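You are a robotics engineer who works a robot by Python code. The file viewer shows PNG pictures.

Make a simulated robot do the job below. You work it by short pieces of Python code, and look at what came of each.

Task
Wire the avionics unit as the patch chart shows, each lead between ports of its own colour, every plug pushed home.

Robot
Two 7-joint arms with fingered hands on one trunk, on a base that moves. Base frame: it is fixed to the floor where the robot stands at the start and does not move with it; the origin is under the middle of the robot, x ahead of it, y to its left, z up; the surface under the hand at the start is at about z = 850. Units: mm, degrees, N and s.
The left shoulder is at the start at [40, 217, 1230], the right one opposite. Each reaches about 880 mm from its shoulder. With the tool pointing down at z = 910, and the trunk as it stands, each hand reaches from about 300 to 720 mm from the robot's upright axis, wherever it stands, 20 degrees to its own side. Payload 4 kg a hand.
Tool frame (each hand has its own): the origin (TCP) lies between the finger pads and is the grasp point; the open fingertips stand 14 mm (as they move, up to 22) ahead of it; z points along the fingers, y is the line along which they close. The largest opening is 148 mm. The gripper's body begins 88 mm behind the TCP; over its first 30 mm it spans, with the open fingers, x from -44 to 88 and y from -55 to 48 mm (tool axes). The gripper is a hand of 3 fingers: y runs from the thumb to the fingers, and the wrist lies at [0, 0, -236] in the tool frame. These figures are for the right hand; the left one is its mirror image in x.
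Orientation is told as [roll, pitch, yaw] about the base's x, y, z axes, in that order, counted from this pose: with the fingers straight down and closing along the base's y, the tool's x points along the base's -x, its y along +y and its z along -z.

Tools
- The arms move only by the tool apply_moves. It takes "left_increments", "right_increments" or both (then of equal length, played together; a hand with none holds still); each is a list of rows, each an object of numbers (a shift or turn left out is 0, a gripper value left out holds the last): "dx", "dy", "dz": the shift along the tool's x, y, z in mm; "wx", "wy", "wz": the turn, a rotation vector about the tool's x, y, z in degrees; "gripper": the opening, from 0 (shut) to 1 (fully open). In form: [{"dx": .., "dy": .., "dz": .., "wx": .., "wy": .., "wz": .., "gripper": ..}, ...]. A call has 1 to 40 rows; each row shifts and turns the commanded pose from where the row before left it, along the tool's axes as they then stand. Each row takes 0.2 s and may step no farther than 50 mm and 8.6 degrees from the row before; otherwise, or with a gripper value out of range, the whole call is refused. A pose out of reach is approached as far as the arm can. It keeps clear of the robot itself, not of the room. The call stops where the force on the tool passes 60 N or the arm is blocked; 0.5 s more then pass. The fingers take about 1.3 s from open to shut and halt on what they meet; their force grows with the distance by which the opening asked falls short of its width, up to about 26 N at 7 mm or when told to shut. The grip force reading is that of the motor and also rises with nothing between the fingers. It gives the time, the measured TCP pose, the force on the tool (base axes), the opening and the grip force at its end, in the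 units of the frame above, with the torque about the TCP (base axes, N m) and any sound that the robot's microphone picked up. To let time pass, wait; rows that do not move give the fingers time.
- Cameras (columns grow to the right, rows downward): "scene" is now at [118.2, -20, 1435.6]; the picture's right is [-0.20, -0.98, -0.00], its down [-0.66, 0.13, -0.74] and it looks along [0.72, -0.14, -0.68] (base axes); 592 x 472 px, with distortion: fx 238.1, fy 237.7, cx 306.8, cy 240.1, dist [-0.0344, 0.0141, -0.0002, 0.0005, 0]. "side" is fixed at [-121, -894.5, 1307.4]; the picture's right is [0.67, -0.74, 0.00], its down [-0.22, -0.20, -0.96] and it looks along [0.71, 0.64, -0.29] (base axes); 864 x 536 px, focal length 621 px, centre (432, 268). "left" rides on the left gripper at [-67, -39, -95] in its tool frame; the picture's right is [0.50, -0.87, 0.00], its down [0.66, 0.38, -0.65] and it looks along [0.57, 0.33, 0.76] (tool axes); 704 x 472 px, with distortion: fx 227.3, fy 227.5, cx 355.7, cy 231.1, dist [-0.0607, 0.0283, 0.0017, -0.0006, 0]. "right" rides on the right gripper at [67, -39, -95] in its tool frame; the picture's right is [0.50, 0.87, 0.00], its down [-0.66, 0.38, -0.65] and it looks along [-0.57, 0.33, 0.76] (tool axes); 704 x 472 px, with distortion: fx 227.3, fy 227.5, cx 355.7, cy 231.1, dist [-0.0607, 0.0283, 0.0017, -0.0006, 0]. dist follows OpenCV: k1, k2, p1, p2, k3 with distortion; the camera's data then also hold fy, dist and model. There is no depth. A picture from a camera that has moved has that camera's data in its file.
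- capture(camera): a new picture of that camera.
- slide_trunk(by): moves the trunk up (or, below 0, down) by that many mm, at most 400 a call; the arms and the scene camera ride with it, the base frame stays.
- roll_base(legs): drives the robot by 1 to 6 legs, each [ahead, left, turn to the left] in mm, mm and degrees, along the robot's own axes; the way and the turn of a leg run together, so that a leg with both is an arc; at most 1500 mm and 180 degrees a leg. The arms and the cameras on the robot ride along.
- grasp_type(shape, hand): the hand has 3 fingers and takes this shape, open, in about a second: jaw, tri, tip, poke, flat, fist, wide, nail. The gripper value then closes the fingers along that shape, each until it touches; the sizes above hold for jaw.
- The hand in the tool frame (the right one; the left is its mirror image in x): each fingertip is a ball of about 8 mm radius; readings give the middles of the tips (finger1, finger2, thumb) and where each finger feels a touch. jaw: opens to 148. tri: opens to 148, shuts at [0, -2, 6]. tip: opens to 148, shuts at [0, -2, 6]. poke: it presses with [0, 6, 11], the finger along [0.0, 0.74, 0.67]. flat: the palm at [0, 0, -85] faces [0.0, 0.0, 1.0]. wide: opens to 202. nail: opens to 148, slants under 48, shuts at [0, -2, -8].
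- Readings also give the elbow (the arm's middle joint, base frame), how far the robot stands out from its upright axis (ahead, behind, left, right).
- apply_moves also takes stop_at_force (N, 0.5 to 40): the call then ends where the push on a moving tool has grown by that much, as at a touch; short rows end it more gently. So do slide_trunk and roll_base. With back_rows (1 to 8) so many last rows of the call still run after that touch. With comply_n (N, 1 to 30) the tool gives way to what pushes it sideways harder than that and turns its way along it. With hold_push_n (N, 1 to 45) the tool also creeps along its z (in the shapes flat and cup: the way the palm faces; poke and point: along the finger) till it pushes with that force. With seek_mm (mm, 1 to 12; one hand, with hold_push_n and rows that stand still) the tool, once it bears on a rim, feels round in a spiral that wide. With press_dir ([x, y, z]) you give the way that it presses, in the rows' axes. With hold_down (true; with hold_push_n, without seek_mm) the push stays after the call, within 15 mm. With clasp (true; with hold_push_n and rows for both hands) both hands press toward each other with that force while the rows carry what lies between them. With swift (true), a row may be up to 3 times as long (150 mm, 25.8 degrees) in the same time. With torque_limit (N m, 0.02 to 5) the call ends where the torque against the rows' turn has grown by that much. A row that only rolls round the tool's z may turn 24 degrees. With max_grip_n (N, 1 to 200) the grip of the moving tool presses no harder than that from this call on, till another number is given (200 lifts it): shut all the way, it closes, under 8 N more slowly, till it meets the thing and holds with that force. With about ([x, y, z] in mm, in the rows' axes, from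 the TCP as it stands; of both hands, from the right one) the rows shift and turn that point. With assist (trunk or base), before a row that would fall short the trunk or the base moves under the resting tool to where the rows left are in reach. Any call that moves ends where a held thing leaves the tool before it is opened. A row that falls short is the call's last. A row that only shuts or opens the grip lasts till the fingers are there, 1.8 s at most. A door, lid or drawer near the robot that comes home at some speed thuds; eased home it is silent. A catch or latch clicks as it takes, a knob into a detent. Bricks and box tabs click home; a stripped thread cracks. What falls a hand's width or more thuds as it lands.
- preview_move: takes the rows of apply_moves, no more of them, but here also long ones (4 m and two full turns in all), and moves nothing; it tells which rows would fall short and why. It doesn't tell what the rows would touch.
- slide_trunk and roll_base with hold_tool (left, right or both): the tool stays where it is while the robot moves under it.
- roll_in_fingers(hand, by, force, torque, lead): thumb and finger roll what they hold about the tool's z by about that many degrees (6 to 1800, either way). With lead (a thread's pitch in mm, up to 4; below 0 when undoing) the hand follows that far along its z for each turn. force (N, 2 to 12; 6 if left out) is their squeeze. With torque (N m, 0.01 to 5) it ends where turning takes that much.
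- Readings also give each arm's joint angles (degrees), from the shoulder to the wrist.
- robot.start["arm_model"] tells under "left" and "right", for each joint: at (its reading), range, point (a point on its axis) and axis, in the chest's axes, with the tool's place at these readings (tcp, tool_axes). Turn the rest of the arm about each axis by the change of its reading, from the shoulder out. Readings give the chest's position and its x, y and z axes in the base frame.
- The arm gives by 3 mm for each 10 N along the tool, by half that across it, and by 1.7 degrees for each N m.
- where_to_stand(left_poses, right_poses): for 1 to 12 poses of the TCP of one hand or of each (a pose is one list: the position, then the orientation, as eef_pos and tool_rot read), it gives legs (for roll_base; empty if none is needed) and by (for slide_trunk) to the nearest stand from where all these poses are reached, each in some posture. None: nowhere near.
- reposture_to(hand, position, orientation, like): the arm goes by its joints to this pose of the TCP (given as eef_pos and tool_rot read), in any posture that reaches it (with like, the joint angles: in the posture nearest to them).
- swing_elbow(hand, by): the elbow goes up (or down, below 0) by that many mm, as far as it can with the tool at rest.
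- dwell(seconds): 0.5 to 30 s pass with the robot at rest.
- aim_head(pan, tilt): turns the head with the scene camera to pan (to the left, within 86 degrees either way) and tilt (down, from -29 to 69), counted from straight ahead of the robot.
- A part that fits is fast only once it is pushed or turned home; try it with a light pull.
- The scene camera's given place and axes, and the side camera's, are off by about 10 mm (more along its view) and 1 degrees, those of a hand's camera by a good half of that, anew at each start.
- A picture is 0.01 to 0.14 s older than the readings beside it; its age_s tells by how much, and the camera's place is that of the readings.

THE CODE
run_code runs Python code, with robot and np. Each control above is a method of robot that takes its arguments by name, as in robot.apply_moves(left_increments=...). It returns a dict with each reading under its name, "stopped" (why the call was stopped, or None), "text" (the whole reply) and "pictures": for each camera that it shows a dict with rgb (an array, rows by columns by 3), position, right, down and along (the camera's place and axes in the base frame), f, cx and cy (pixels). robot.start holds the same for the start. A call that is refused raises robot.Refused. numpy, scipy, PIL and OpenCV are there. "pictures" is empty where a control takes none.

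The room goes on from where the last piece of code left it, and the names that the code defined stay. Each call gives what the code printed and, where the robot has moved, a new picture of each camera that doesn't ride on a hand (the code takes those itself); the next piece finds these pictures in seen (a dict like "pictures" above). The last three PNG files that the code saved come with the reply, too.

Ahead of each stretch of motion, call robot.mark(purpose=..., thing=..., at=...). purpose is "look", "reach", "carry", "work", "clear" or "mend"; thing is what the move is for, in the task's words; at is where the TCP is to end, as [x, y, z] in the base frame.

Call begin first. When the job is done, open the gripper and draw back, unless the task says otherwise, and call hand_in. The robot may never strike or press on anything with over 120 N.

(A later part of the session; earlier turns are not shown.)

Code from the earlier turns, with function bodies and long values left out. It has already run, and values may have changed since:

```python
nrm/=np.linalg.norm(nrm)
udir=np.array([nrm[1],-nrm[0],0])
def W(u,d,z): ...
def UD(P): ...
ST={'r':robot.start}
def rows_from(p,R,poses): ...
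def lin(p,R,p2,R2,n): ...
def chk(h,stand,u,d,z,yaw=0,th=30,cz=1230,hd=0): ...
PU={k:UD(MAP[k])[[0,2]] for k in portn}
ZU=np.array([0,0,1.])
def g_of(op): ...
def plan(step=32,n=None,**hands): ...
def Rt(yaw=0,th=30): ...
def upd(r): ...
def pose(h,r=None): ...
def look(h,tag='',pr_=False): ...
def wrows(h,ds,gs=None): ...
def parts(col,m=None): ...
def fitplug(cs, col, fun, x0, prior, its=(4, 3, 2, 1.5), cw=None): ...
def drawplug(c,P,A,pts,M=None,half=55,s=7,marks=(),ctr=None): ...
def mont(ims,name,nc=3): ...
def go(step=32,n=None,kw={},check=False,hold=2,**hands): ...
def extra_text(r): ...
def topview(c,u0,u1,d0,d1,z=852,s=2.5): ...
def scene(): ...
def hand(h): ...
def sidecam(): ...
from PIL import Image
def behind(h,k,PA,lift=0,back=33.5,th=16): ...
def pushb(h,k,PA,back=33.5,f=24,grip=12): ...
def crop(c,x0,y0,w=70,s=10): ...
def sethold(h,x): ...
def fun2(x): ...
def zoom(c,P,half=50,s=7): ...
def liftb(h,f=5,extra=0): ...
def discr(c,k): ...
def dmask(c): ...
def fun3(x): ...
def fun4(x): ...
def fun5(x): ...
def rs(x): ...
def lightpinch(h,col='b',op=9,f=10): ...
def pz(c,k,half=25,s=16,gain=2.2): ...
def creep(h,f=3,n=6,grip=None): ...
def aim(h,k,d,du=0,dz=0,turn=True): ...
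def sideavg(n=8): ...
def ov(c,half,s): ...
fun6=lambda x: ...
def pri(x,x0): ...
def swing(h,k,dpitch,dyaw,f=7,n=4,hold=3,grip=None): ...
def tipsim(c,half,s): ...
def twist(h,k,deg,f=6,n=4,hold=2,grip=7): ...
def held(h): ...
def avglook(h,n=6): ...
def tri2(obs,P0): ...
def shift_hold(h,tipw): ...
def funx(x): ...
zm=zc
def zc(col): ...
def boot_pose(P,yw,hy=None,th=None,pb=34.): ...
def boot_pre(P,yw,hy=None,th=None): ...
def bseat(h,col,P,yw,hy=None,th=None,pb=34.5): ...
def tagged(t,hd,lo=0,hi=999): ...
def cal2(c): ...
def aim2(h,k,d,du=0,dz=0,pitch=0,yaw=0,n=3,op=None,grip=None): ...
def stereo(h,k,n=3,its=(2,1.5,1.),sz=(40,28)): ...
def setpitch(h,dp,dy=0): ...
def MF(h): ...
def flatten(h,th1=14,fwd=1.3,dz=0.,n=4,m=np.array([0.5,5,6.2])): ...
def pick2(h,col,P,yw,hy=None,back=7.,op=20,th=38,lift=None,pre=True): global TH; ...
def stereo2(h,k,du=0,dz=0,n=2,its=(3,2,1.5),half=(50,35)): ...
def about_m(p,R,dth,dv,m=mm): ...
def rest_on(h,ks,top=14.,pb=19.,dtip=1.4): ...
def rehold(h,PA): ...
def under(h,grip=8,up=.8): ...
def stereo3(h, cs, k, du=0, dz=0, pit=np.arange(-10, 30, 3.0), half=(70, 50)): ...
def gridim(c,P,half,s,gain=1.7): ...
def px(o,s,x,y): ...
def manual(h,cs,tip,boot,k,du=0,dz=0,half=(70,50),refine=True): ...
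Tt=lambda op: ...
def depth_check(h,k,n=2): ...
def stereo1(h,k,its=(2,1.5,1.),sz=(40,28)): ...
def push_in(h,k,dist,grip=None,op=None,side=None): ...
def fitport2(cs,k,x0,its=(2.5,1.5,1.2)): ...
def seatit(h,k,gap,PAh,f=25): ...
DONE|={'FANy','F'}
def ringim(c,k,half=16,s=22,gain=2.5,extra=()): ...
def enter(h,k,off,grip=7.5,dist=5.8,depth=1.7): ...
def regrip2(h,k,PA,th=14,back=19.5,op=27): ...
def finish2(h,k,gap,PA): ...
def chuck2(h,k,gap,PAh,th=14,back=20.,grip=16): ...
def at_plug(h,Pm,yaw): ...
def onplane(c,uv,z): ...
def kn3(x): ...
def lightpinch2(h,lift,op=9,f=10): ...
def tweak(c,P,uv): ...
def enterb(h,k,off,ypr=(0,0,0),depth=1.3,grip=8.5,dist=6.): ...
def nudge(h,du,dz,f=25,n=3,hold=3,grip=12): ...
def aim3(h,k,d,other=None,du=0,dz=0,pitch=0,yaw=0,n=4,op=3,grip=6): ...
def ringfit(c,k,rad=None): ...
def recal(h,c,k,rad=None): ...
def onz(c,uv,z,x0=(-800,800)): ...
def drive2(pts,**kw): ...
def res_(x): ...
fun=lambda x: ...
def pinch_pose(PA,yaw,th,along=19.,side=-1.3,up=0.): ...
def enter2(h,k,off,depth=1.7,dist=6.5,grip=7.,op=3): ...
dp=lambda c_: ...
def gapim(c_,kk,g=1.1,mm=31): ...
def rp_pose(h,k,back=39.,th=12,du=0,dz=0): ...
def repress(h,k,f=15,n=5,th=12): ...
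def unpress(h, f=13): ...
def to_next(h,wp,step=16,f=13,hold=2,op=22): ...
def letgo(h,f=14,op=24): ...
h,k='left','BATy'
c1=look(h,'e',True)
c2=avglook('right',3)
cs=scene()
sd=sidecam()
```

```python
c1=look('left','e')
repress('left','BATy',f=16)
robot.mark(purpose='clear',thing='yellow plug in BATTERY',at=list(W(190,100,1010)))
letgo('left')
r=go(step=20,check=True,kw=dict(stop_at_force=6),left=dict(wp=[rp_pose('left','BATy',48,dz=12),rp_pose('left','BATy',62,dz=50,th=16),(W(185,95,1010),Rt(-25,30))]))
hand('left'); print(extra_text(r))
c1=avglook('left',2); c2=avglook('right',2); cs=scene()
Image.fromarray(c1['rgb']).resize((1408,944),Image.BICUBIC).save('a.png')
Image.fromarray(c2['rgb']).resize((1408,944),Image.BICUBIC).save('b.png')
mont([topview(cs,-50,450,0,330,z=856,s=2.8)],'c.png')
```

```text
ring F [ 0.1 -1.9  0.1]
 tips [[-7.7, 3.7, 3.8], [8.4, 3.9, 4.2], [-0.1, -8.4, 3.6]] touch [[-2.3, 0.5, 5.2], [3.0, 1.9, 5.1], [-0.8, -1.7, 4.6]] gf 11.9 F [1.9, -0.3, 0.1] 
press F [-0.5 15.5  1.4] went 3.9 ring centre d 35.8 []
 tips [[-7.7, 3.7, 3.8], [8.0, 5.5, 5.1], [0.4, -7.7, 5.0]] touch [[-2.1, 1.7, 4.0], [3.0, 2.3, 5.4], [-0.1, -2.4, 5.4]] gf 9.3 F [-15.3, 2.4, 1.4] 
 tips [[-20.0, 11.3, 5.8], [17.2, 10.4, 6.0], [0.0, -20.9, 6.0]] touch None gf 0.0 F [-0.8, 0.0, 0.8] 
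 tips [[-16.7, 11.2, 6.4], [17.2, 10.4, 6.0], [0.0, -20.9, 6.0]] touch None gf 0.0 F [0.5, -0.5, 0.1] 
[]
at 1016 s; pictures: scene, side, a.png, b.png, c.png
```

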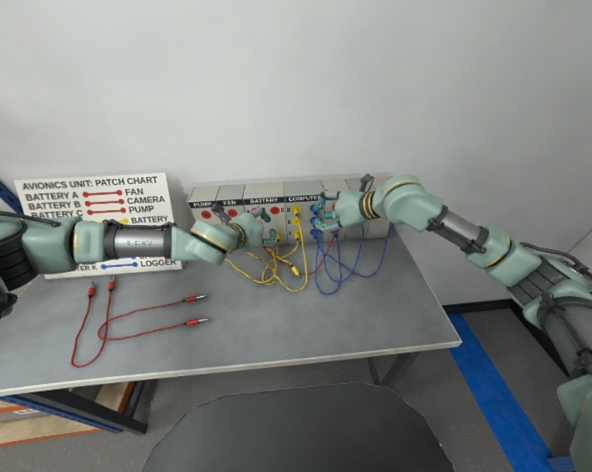

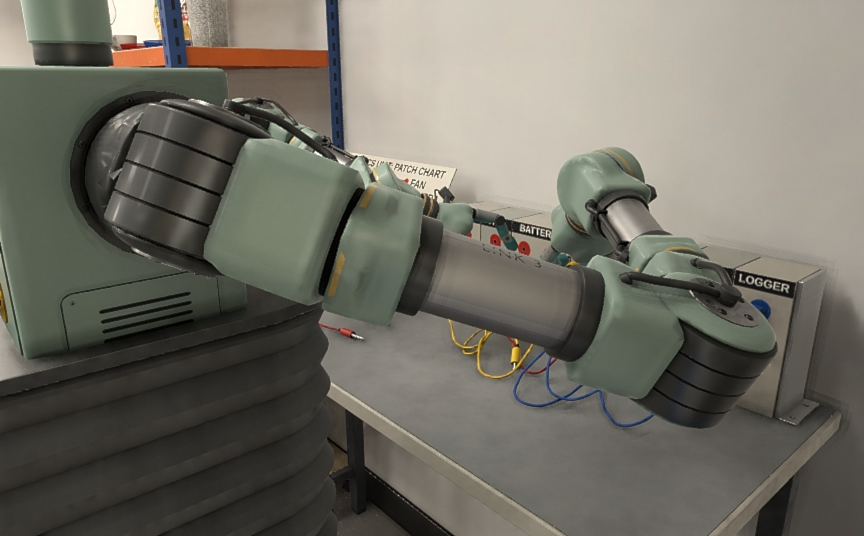

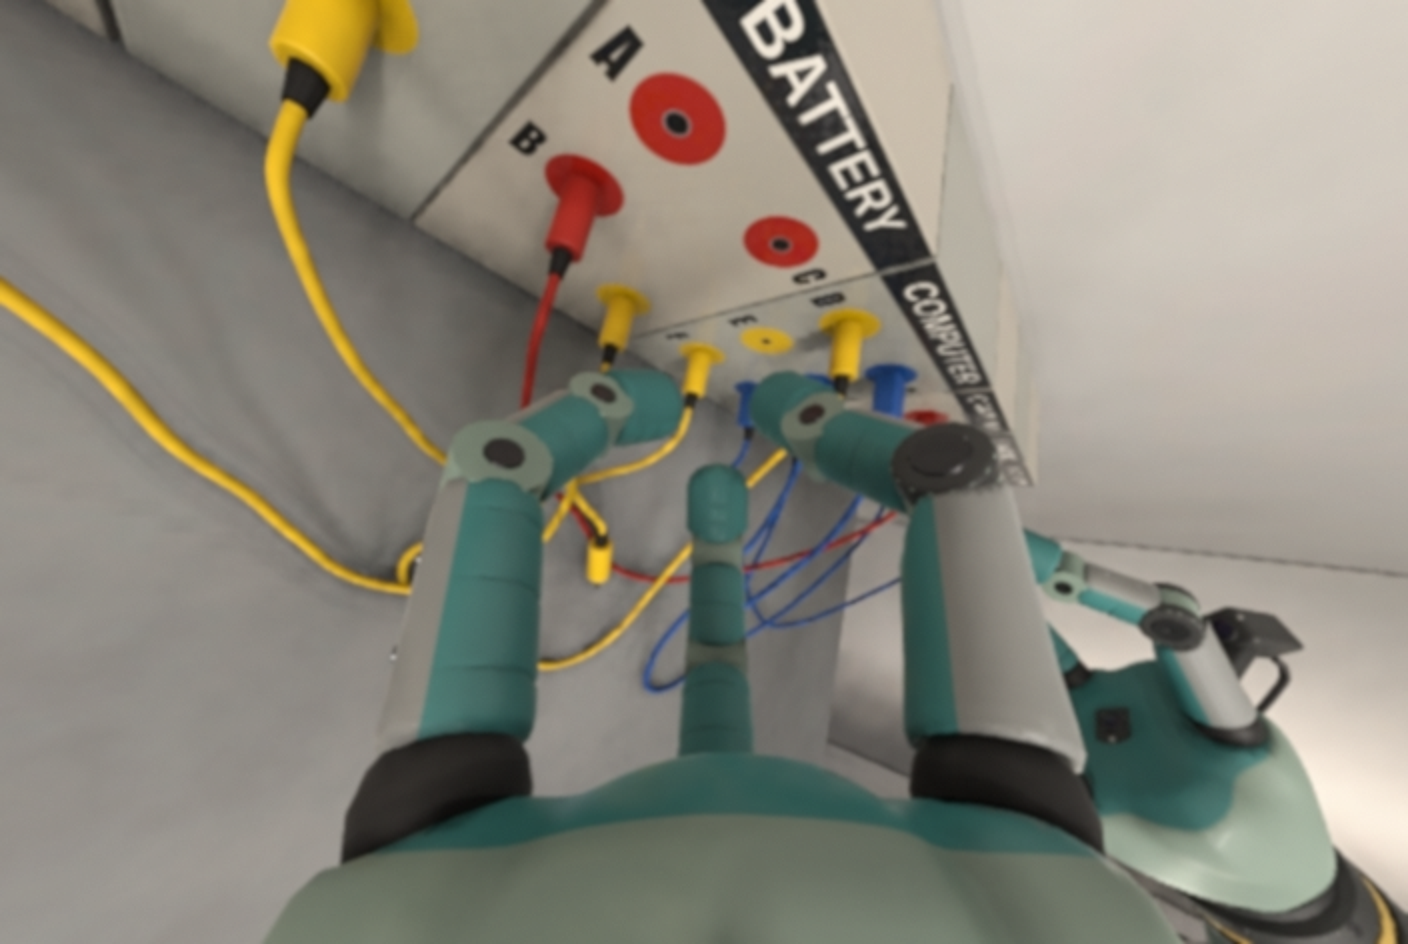

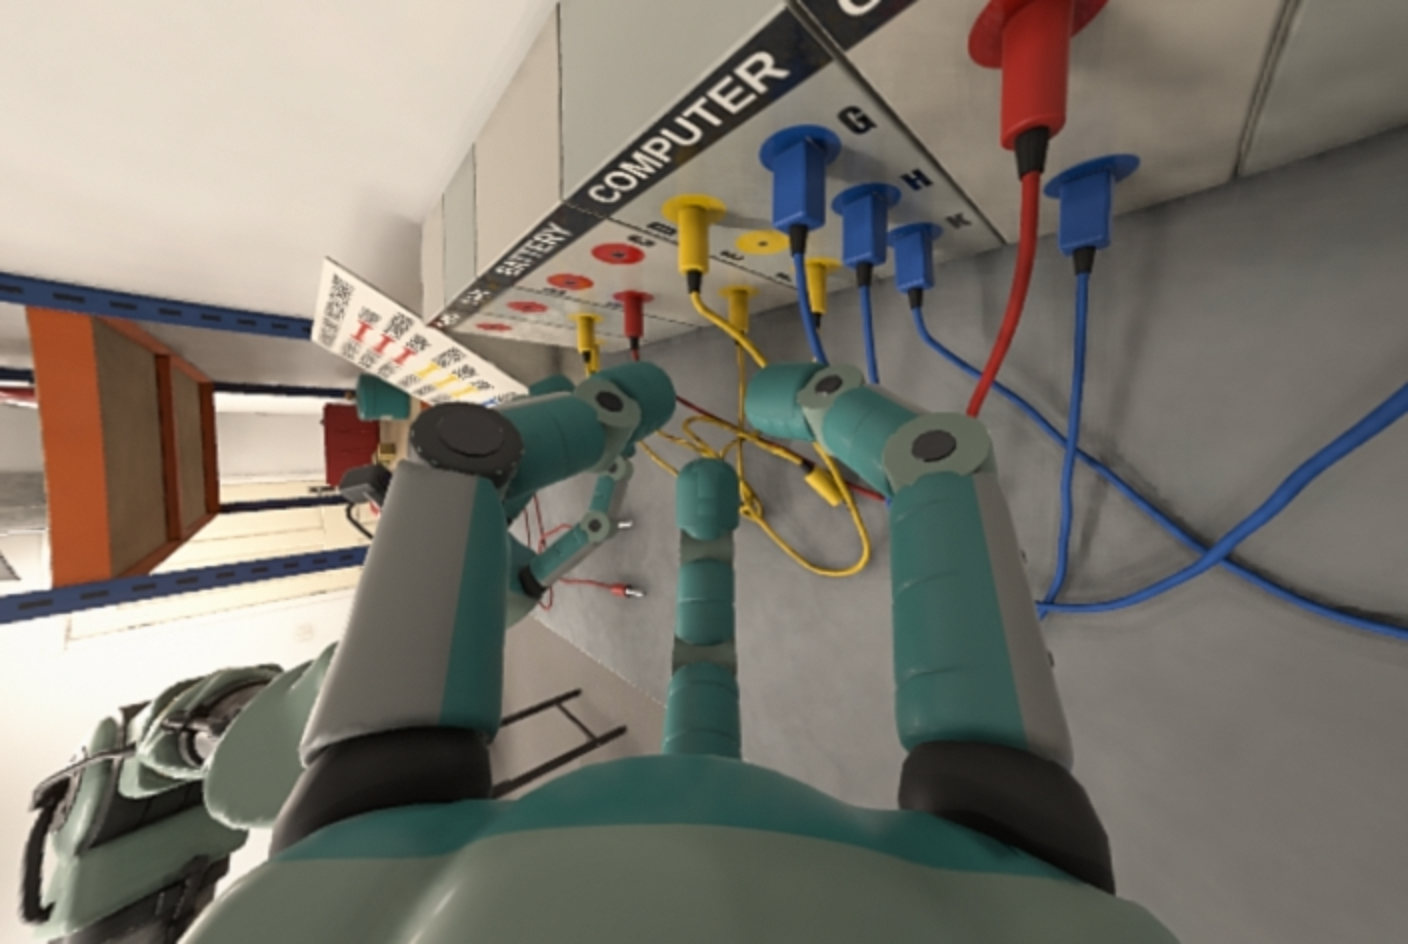

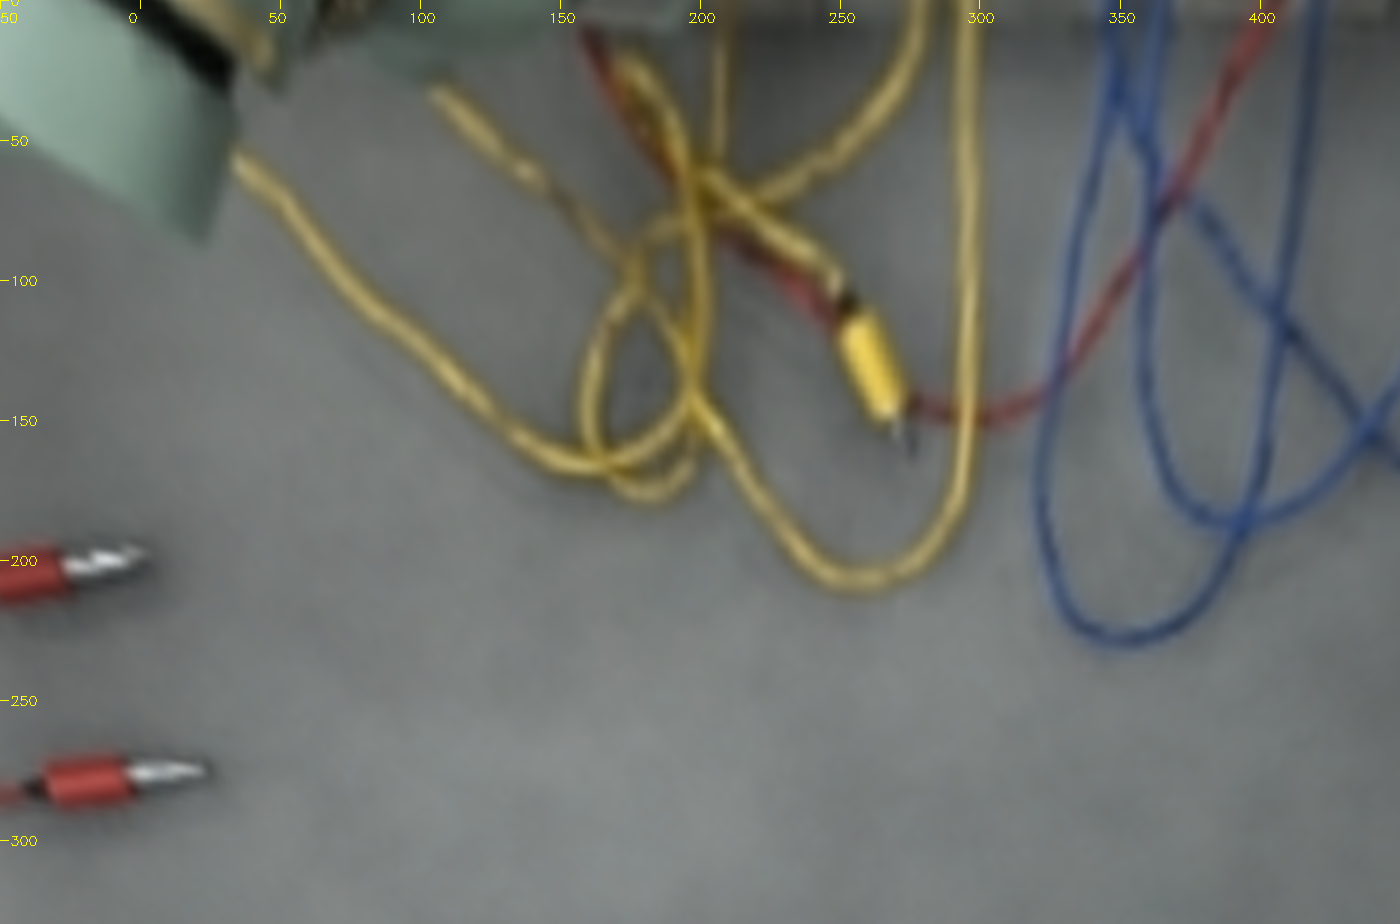

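```python
sd=sideavg() if 'sideavg' in globals() else sidecam()
c1=avglook('left',6); c2=avglook('right',6)
Pq=W(255,125,865)
mont([gridim(c1,Pq,50,7),gridim(c2,Pq,50,7),gridim(cs,Pq,35,10),gridim(sd,Pq,70,5)],'a.png',2)
```

```text
origin 248 217 scale 7
origin 357 182 scale 7
origin 257 232 scale 10
origin 447 281 scale 5
at 1016 s; pictures: a.png
```

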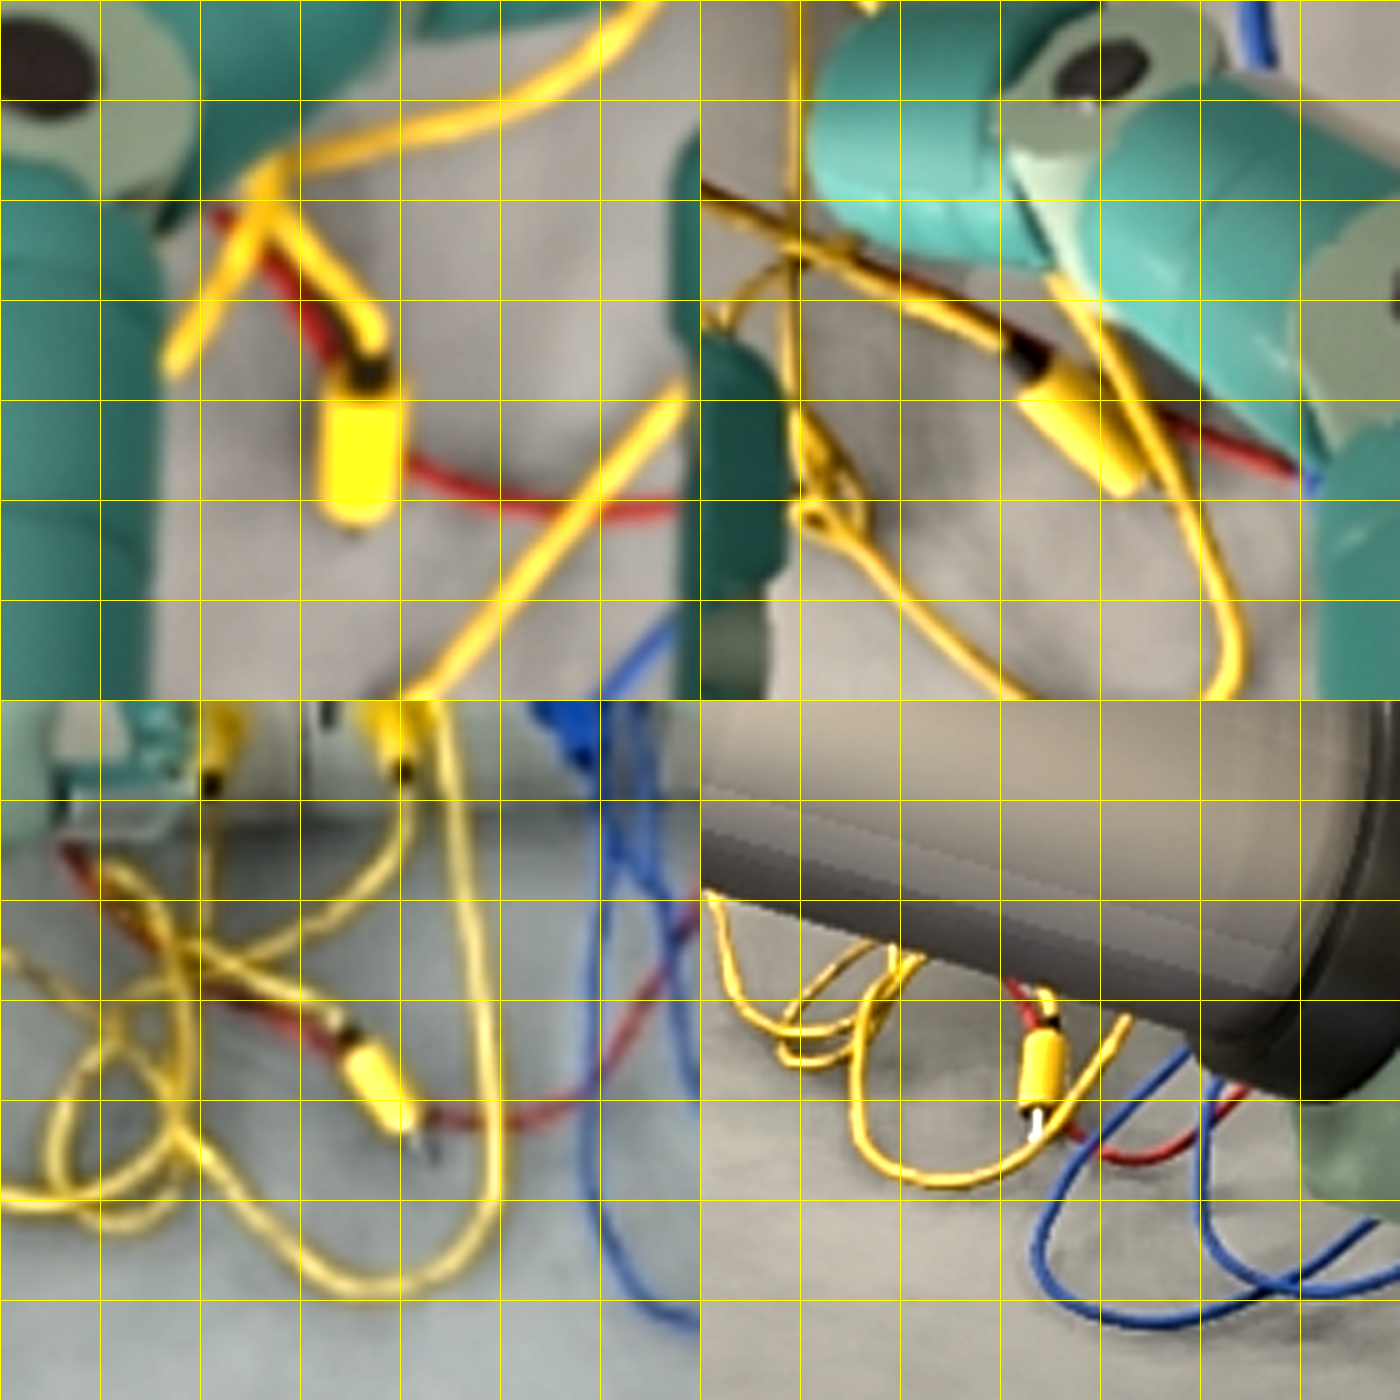

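```python
o1,o2,o3,o4=(248,217),(357,182),(257,232),(447,281)
bo,e=tri2([(c1,px(o1,7,371,352)),(c2,px(o2,7,306,347)),(cs,px(o3,10,337,322)),(sd,px(o4,5,348,318))],Pq); print('boot end',UD(bo),e)
fr,e=tri2([(c1,px(o1,7,357,498)),(c2,px(o2,7,437,481)),(cs,px(o3,10,405,422)),(sd,px(o4,5,339,408))],Pq); print('front',UD(fr),e)
a=(fr-bo); print(np.linalg.norm(a)); a/=np.linalg.norm(a); yw=np.degrees(np.arctan2(-a@udir,a@nrm)); pit=np.degrees(np.arcsin(a[2])); print(yw,pit)
x0=np.r_[fr+a*13.5,yw,pit]
xx,M,ff=fitplug([c1,c2],'y',fun,x0,lambda x:np.r_[(x[:3]-x0[:3])/3,(x[3:]-x0[3:])/8],(2.5,1.5,1.)); print(UD(xx[:3]),xx[3:],[len(m['idx']) for m in M])
P,A,_=fun(xx); print('front',UD(P),'rear',UD(P-A[:,0]*26.8),'boot',UD(P-A[:,0]*36.5))
mont([drawplug(c_,P,A,parts('y'),half=hf,s=350//hf) for c_,hf in zip((c1,c2,cs,sd),(35,35,25,50))],'a.png',2)
```

```text
boot end [249.8 123.3 875.8] [ 0.2 -0.5 -0.4  0.4  0.4  0.9  0.2  0.1]
front [268.3 149.1 857.4] [ 0.6 -0.  -0.5 -0.5  0.3  0.6 -0.5  0.5]
36.759573419051094
-144.28987199849786 -30.1308888417345
[275.4 156.9 848.8] [-144.6  -30.5] [127, 153]
front [268.6 147.4 855.7] rear [255.3 128.6 869.3] boot [250.4 121.8 874.3]
at 1016 s; pictures: a.png
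```

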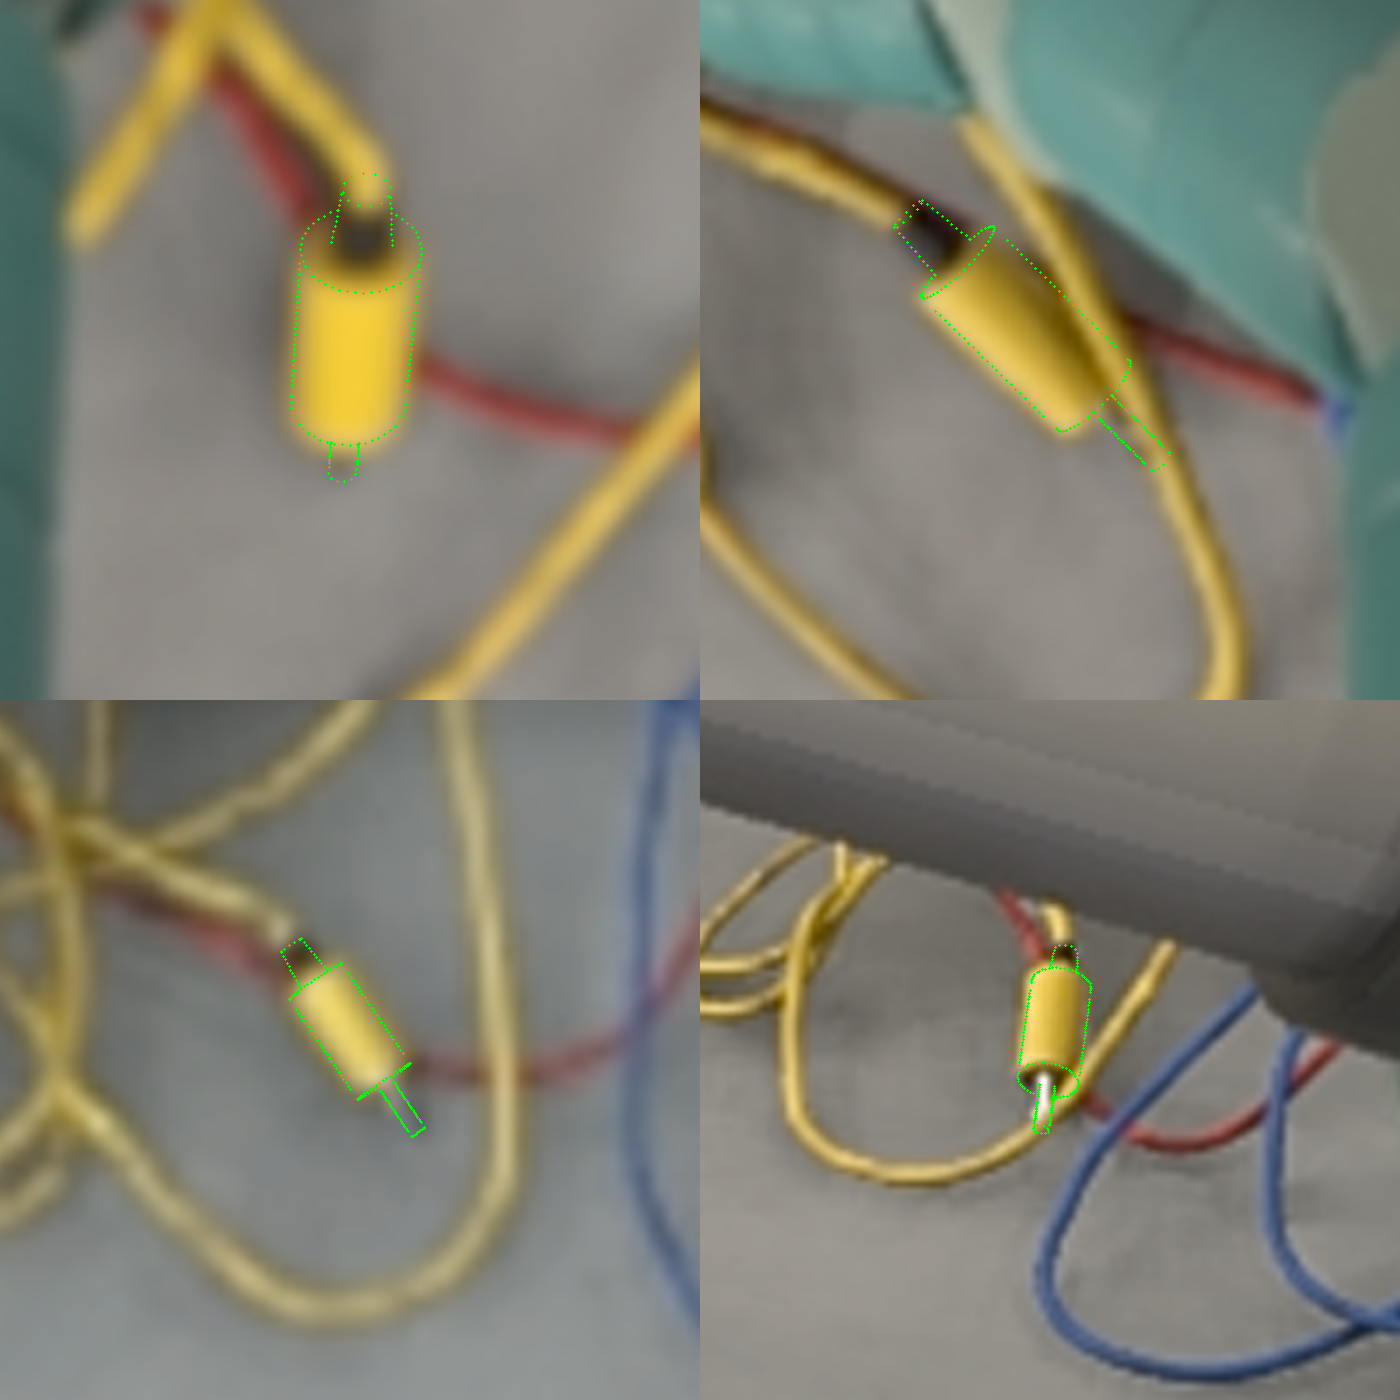

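```python
PAe=(P.copy(),A.copy())
def rev_pose(PA,th=40,along=20.,up=0.5,side=0.,yaw=None):
    a=PA[1][:,0]; yw=np.degrees(np.arctan2(a@udir,-a@nrm)) if yaw is None else yaw; R=Rt(yw,th)
    return PA[0]-a*along+ZU*up-R@np.array([.15-1.2+side,5.5,5.8]),R
pg,Rg=rev_pose(PAe); print(UD(pg))
b=ST['r']['robot x, y, heading']; bu,bd,_=UD([b[0],b[1],0])
for a in [(*UD(pg),35,40),(235,215,950,85,48),(215,275,868,135,55),(215,275,868,150,58)]: print(a,chk('right',(bu,bd),*a))
print(chk('left',(bu,bd),205,285,868,-40,38))
rows=plan(40,right=dict(wp=[(pg+ZU*30,Rg),(pg,Rg),(pg+ZU*70,Rg),(W(235,215,950),Rt(85,48)),(W(215,275,868),Rt(138,56))]))
print(len(rows['right_increments']),robot.preview_move(**rows)['text'])
```

```text
[260.  133.5 874.3]
(np.float64(260.0400254885783), np.float64(133.48584382529174), np.float64(874.3087089116581), 35, 40) (np.True_, array([  66.,   30.,  -94.,   97.,   38.,  -48., -109.]), array([ 339., -371., 1098.]), np.float64(0.31), 47)
(235, 215, 950, 85, 48) (np.True_, array([ 102.,   24., -132.,   93.,  -35.,   24.,  -71.]), array([ 375., -341., 1286.]), np.float64(0.27), 15)
(215, 275, 868, 135, 55) (np.True_, array([  78.,   14., -102.,   69.,  -81.,   81., -115.]), array([ 387., -277., 1151.]), np.float64(0.26), 37)
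(215, 275, 868, 150, 58) (np.True_, array([  79.,    8., -103.,   61.,  -88.,   93., -132.]), array([ 393., -239., 1154.]), np.float64(0.24), 31)
(np.True_, array([  51.,   39.,  -90.,  125.,   25.,  -65., -100.]), array([ 272.,  426., 1043.]), np.float64(0.32), 19)
31 every row is in reach
right fingertips at the last pose, as now bent (base frame): [[549.0, -304.0, 859.0], [524.0, -326.0, 859.0], [520.0, -296.0, 876.0]]
at 1016 s; pictures: scene, side
```

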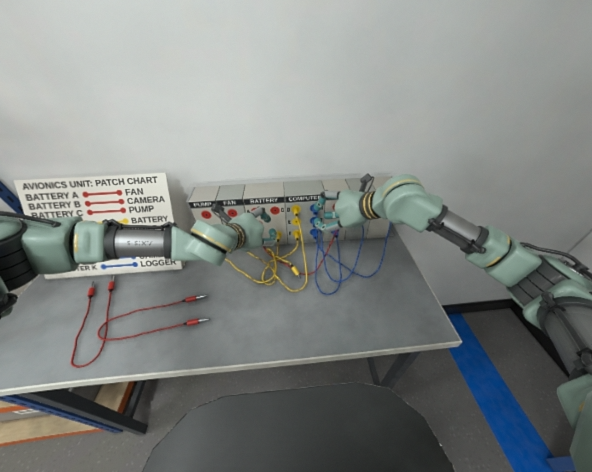

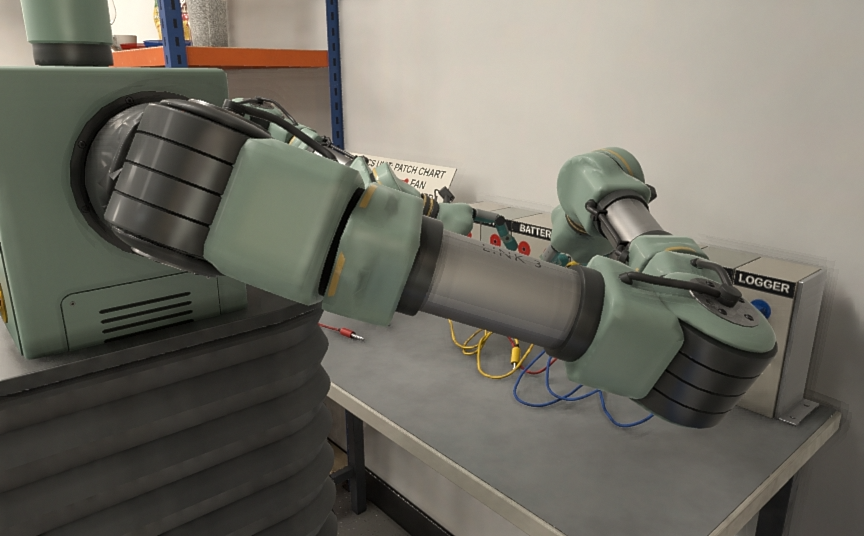

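```python
h='right'
robot.mark(purpose='mend',thing='yellow plug that came out of E',at=list(pg))
pl_,Rl=pose('left')
r=go(step=26,check=True,kw=dict(max_grip_n=2.5),right=dict(wp=[(W(285,135,990),Rt(38,38)),(pg+ZU*60+udir*3,Rg),(pg+ZU*19-nrm*2+udir*1.5,Rg)],op=27),left=dict(wp=[(pl_-udir*38,Rl)]))
c1=look('right','m',True); c2=look('left','m',True); hand('right'); print(extra_text(r))
x0=xx.copy()
xx,M,ff=fitplug([c1,c2],'y',fun,x0,lambda x:np.r_[(x[:3]-x0[:3])/2,(x[3:]-x0[3:])/5],(3,2,1.)); print(UD(xx[:3]),xx[3:],[len(m['idx']) for m in M])
P,A,_=fun(xx)
mont([drawplug(c_,P,A,parts('y'),half=hf,s=350//hf) for c_,hf in zip((c1,c2),(70,35))],'a.png',2); Image.fromarray(c1['rgb']).resize((1408,944),Image.BICUBIC).save('b.png')
```

```text
right ports ['PUMPr', 'FANr'] vis-read [-0.3 -1.7 -2.4] maxres 0.18253916383537216
left ports ['A', 'C', 'E'] vis-read [-2.4 -0.1 -0.7] maxres 0.31112207172066064
 tips [[17.4, 10.0, 4.9], [-17.7, 11.2, 6.3], [-0.3, -20.2, 6.2]] touch None gf 0.1 F [0.2, 0.7, -0.2] 
[]
[275.1 156.4 850.6] [-143.2  -29.2] [138, 79]
at 1019 s; pictures: scene, side, a.png, b.png
```

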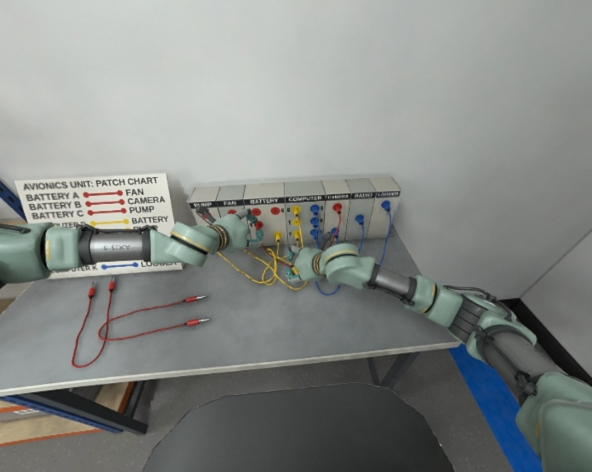

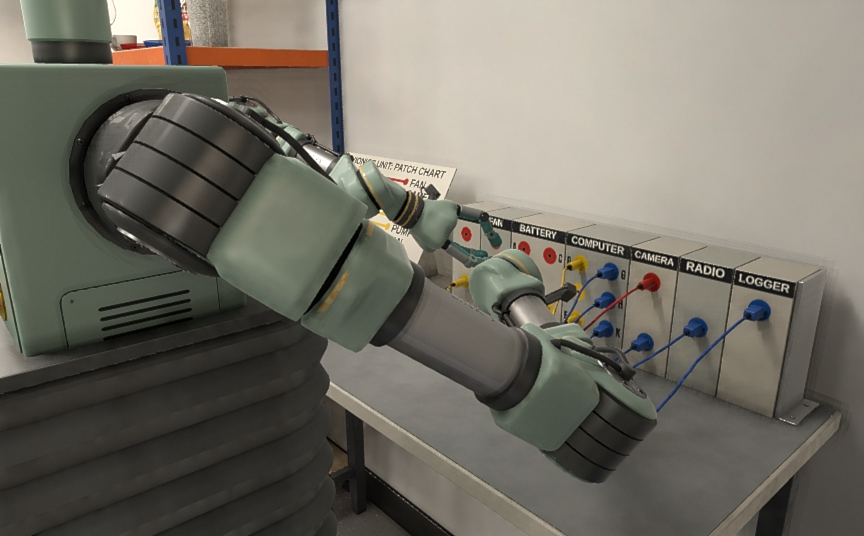

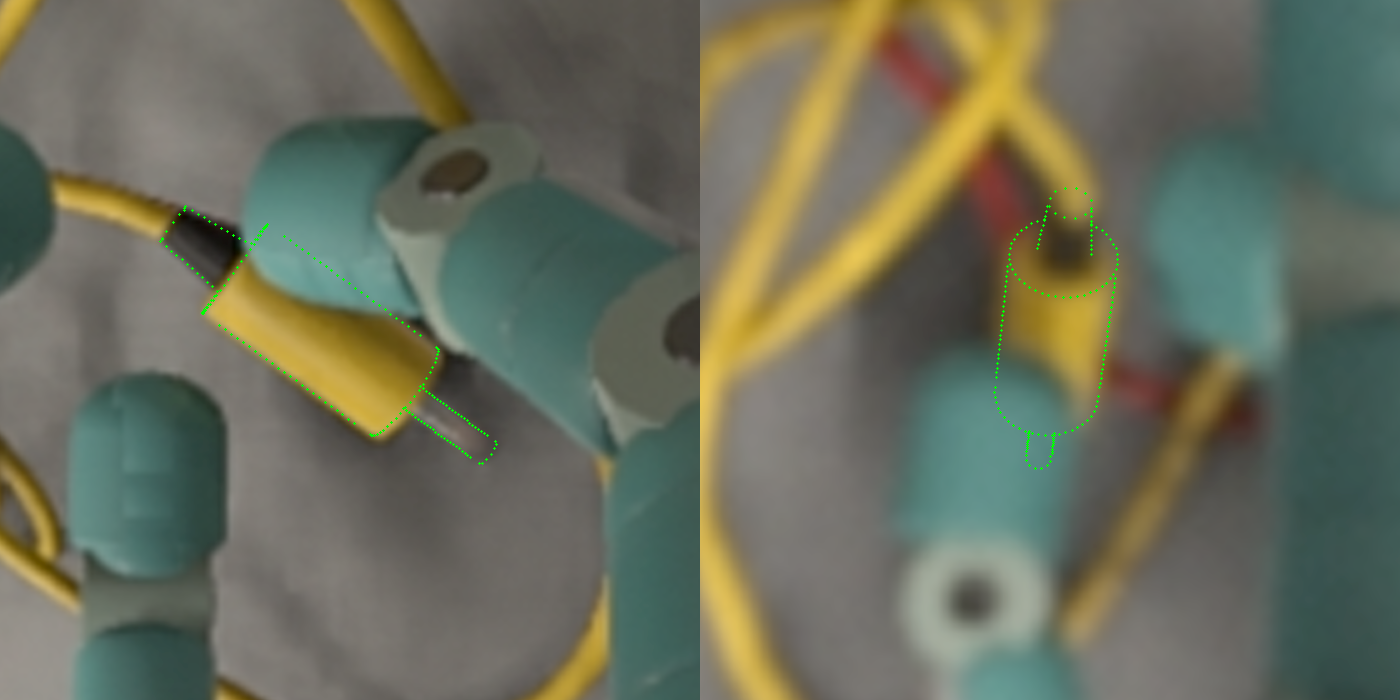

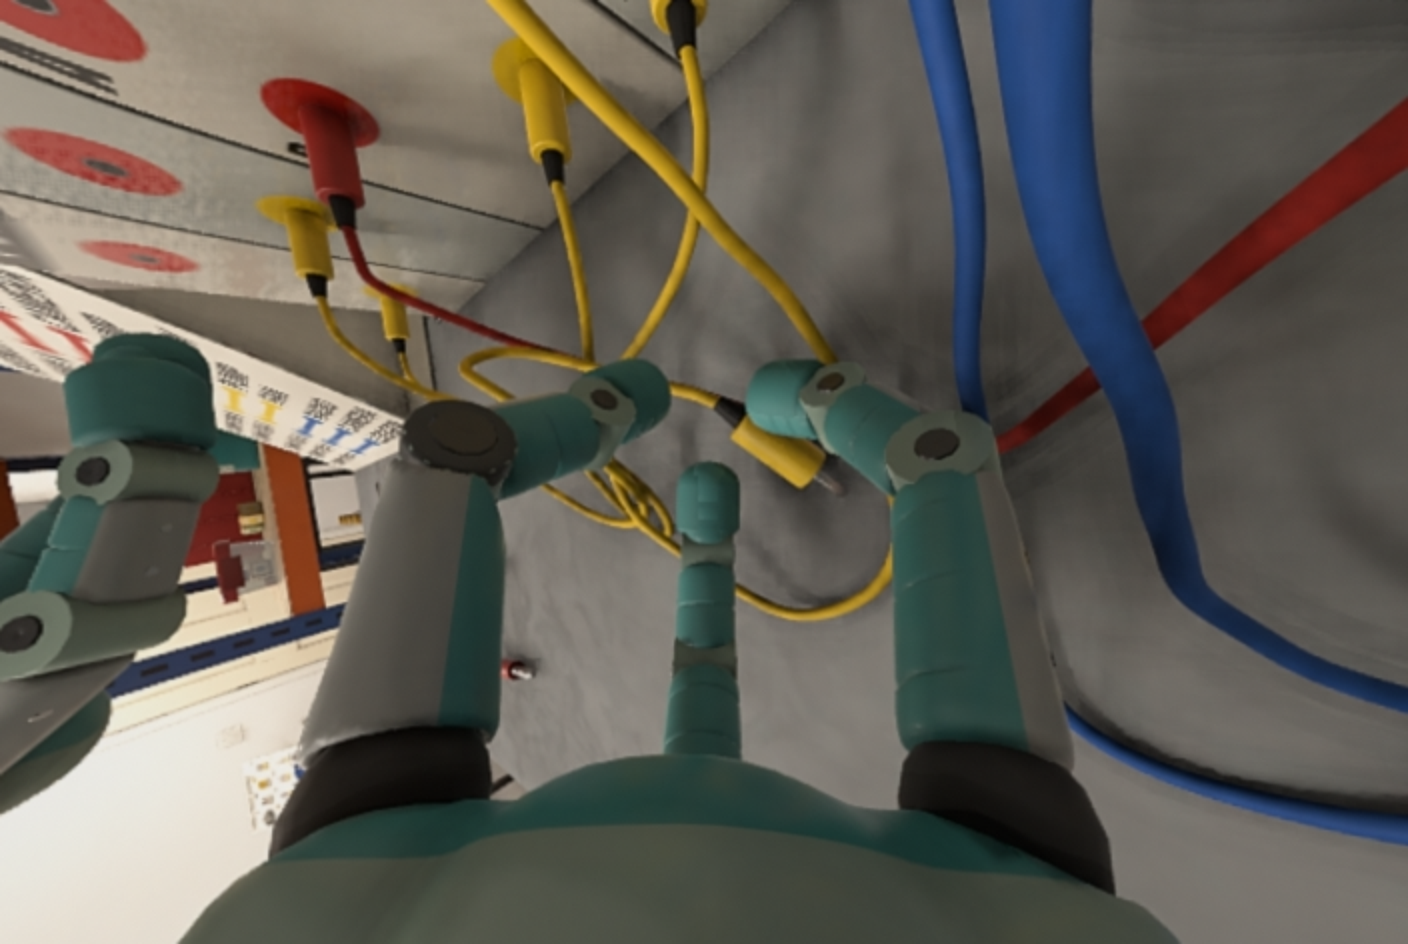

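```python
PAe=(P.copy(),A.copy()); pg,Rg=rev_pose(PAe,along=19.,up=0.3); p0,R0=pose(h)
r=upd(robot.apply_moves(right_increments=rows_from(p0,R0,lin(p0,R0,pg,Rg,4)+[(pg,Rg)]*2))); hand(h); print(extra_text(r))
c1=look('right','m',True); c2=look('left','m')
x0=xx.copy()
xx,M,ff=fitplug([c1,c2],'y',fun,x0,lambda x:np.r_[(x[:3]-x0[:3])/1.5,(x[3:]-x0[3:])/4],(3,2,1.)); print(UD(xx[:3]),xx[3:],[len(m['idx']) for m in M])
P,A,_=fun(xx); p,R=pose('right'); print('closed tips from plug front',A.T@(p+R@[.15,5.5,5.8]-P))
mont([drawplug(c_,P,A,parts('y'),half=hf,s=350//hf) for c_,hf in zip((c1,c2),(70,35))],'a.png',2)
```

```text
tips [[18.8, 9.6, 6.1], [-17.7, 11.2, 6.3], [-0.3, -20.2, 6.2]] touch None gf 0.0 F [0.6, 0.4, 1.8] 
[]
right ports ['PUMPr'] vis-read [ 0.4 -2.1  0.1] maxres 0.055576298680648506
[275.7 157.9 850.1] [-143.6  -28.8] [142, 67]
closed tips from plug front [-20.7   0.1   2.4]
at 1021 s; pictures: scene, side, a.png
```

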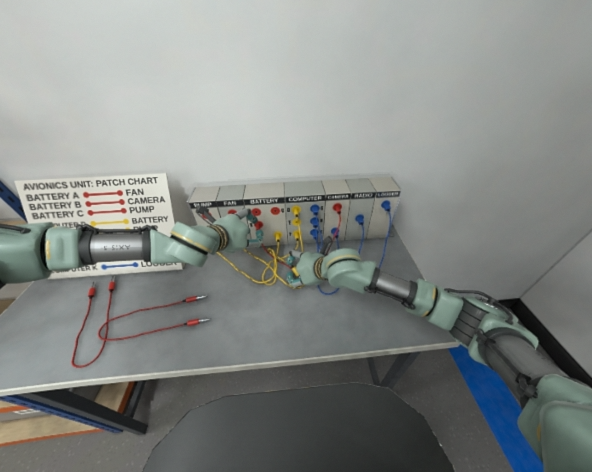

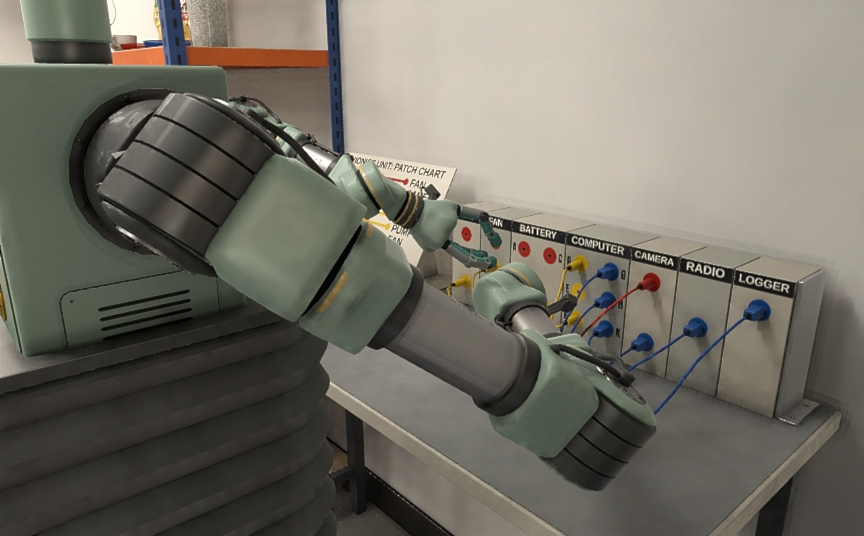

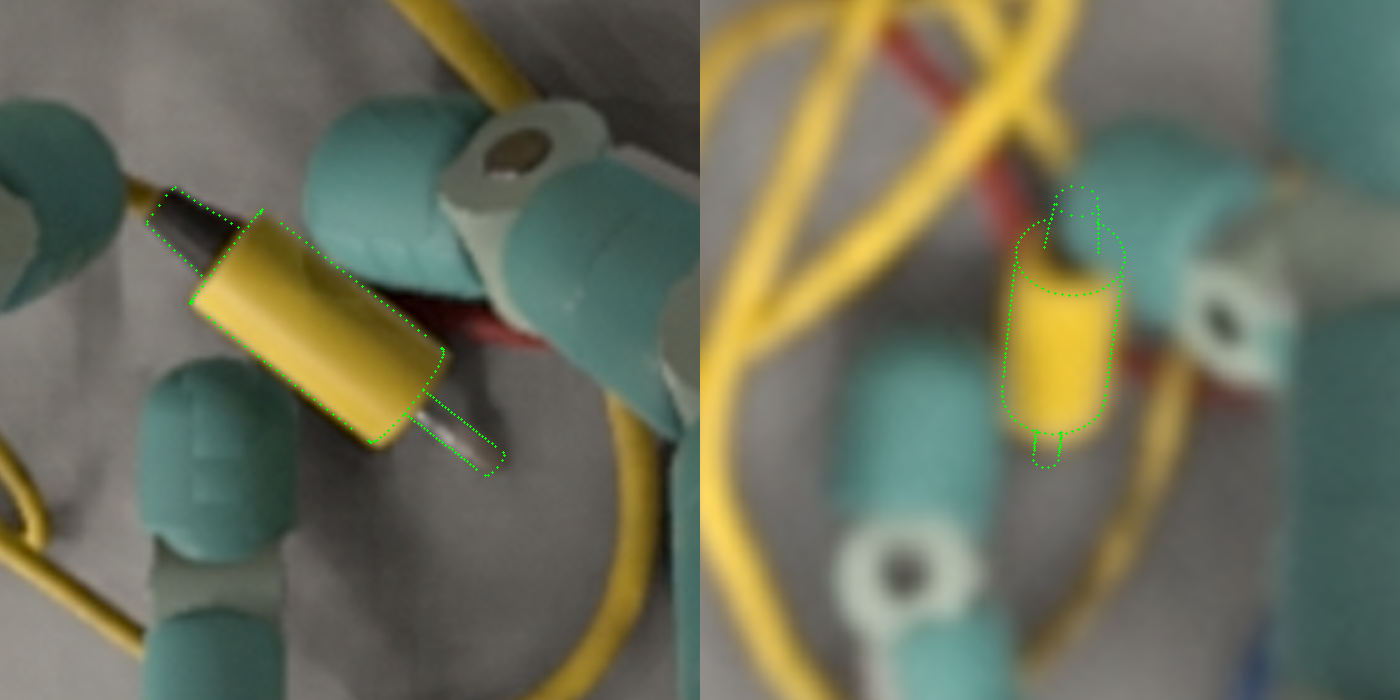

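```python
dv=A@np.array([.5,.6,-1.6])
r=upd(robot.apply_moves(right_increments=wrows(h,[dv,0*ZU,0*ZU,0*ZU,0*ZU],[None,None,g_of(9),None,None]),max_grip_n=2.8)); hand(h)
if held(h):
    r=upd(robot.apply_moves(right_increments=wrows(h,[ZU*2,ZU*4,ZU*6,ZU*8,ZU*8,ZU*5,0*ZU]))); hand(h)
c1=look('right','m'); c2=look('left','m')
mont([zm(c1,pose(h)[0],88,4,1.3),zm(c2,pose(h)[0],50,7,1.3)],'a.png',2)
```

```text
tips [[13.5, 4.8, 5.9], [-14.1, 7.0, 6.0], [0.0, -12.1, 5.4]] touch [[5.2, 3.5, 6.2], [-7.0, 7.0, 5.8], [0.2, -8.4, 11.4]] gf 2.4 F [-0.2, 0.0, 1.2] 
 tips [[12.1, 4.7, 6.3], [-14.1, 7.0, 6.0], [0.0, -12.1, 5.4]] touch [[5.9, 4.2, 6.5], [-8.3, 6.9, 6.1], [0.0, -7.1, 10.9]] gf 2.7 F [0.8, 0.7, -0.1] 
origin 265 132 scale 4
origin 295 236 scale 7
at 1024 s; pictures: scene, side, a.png
```

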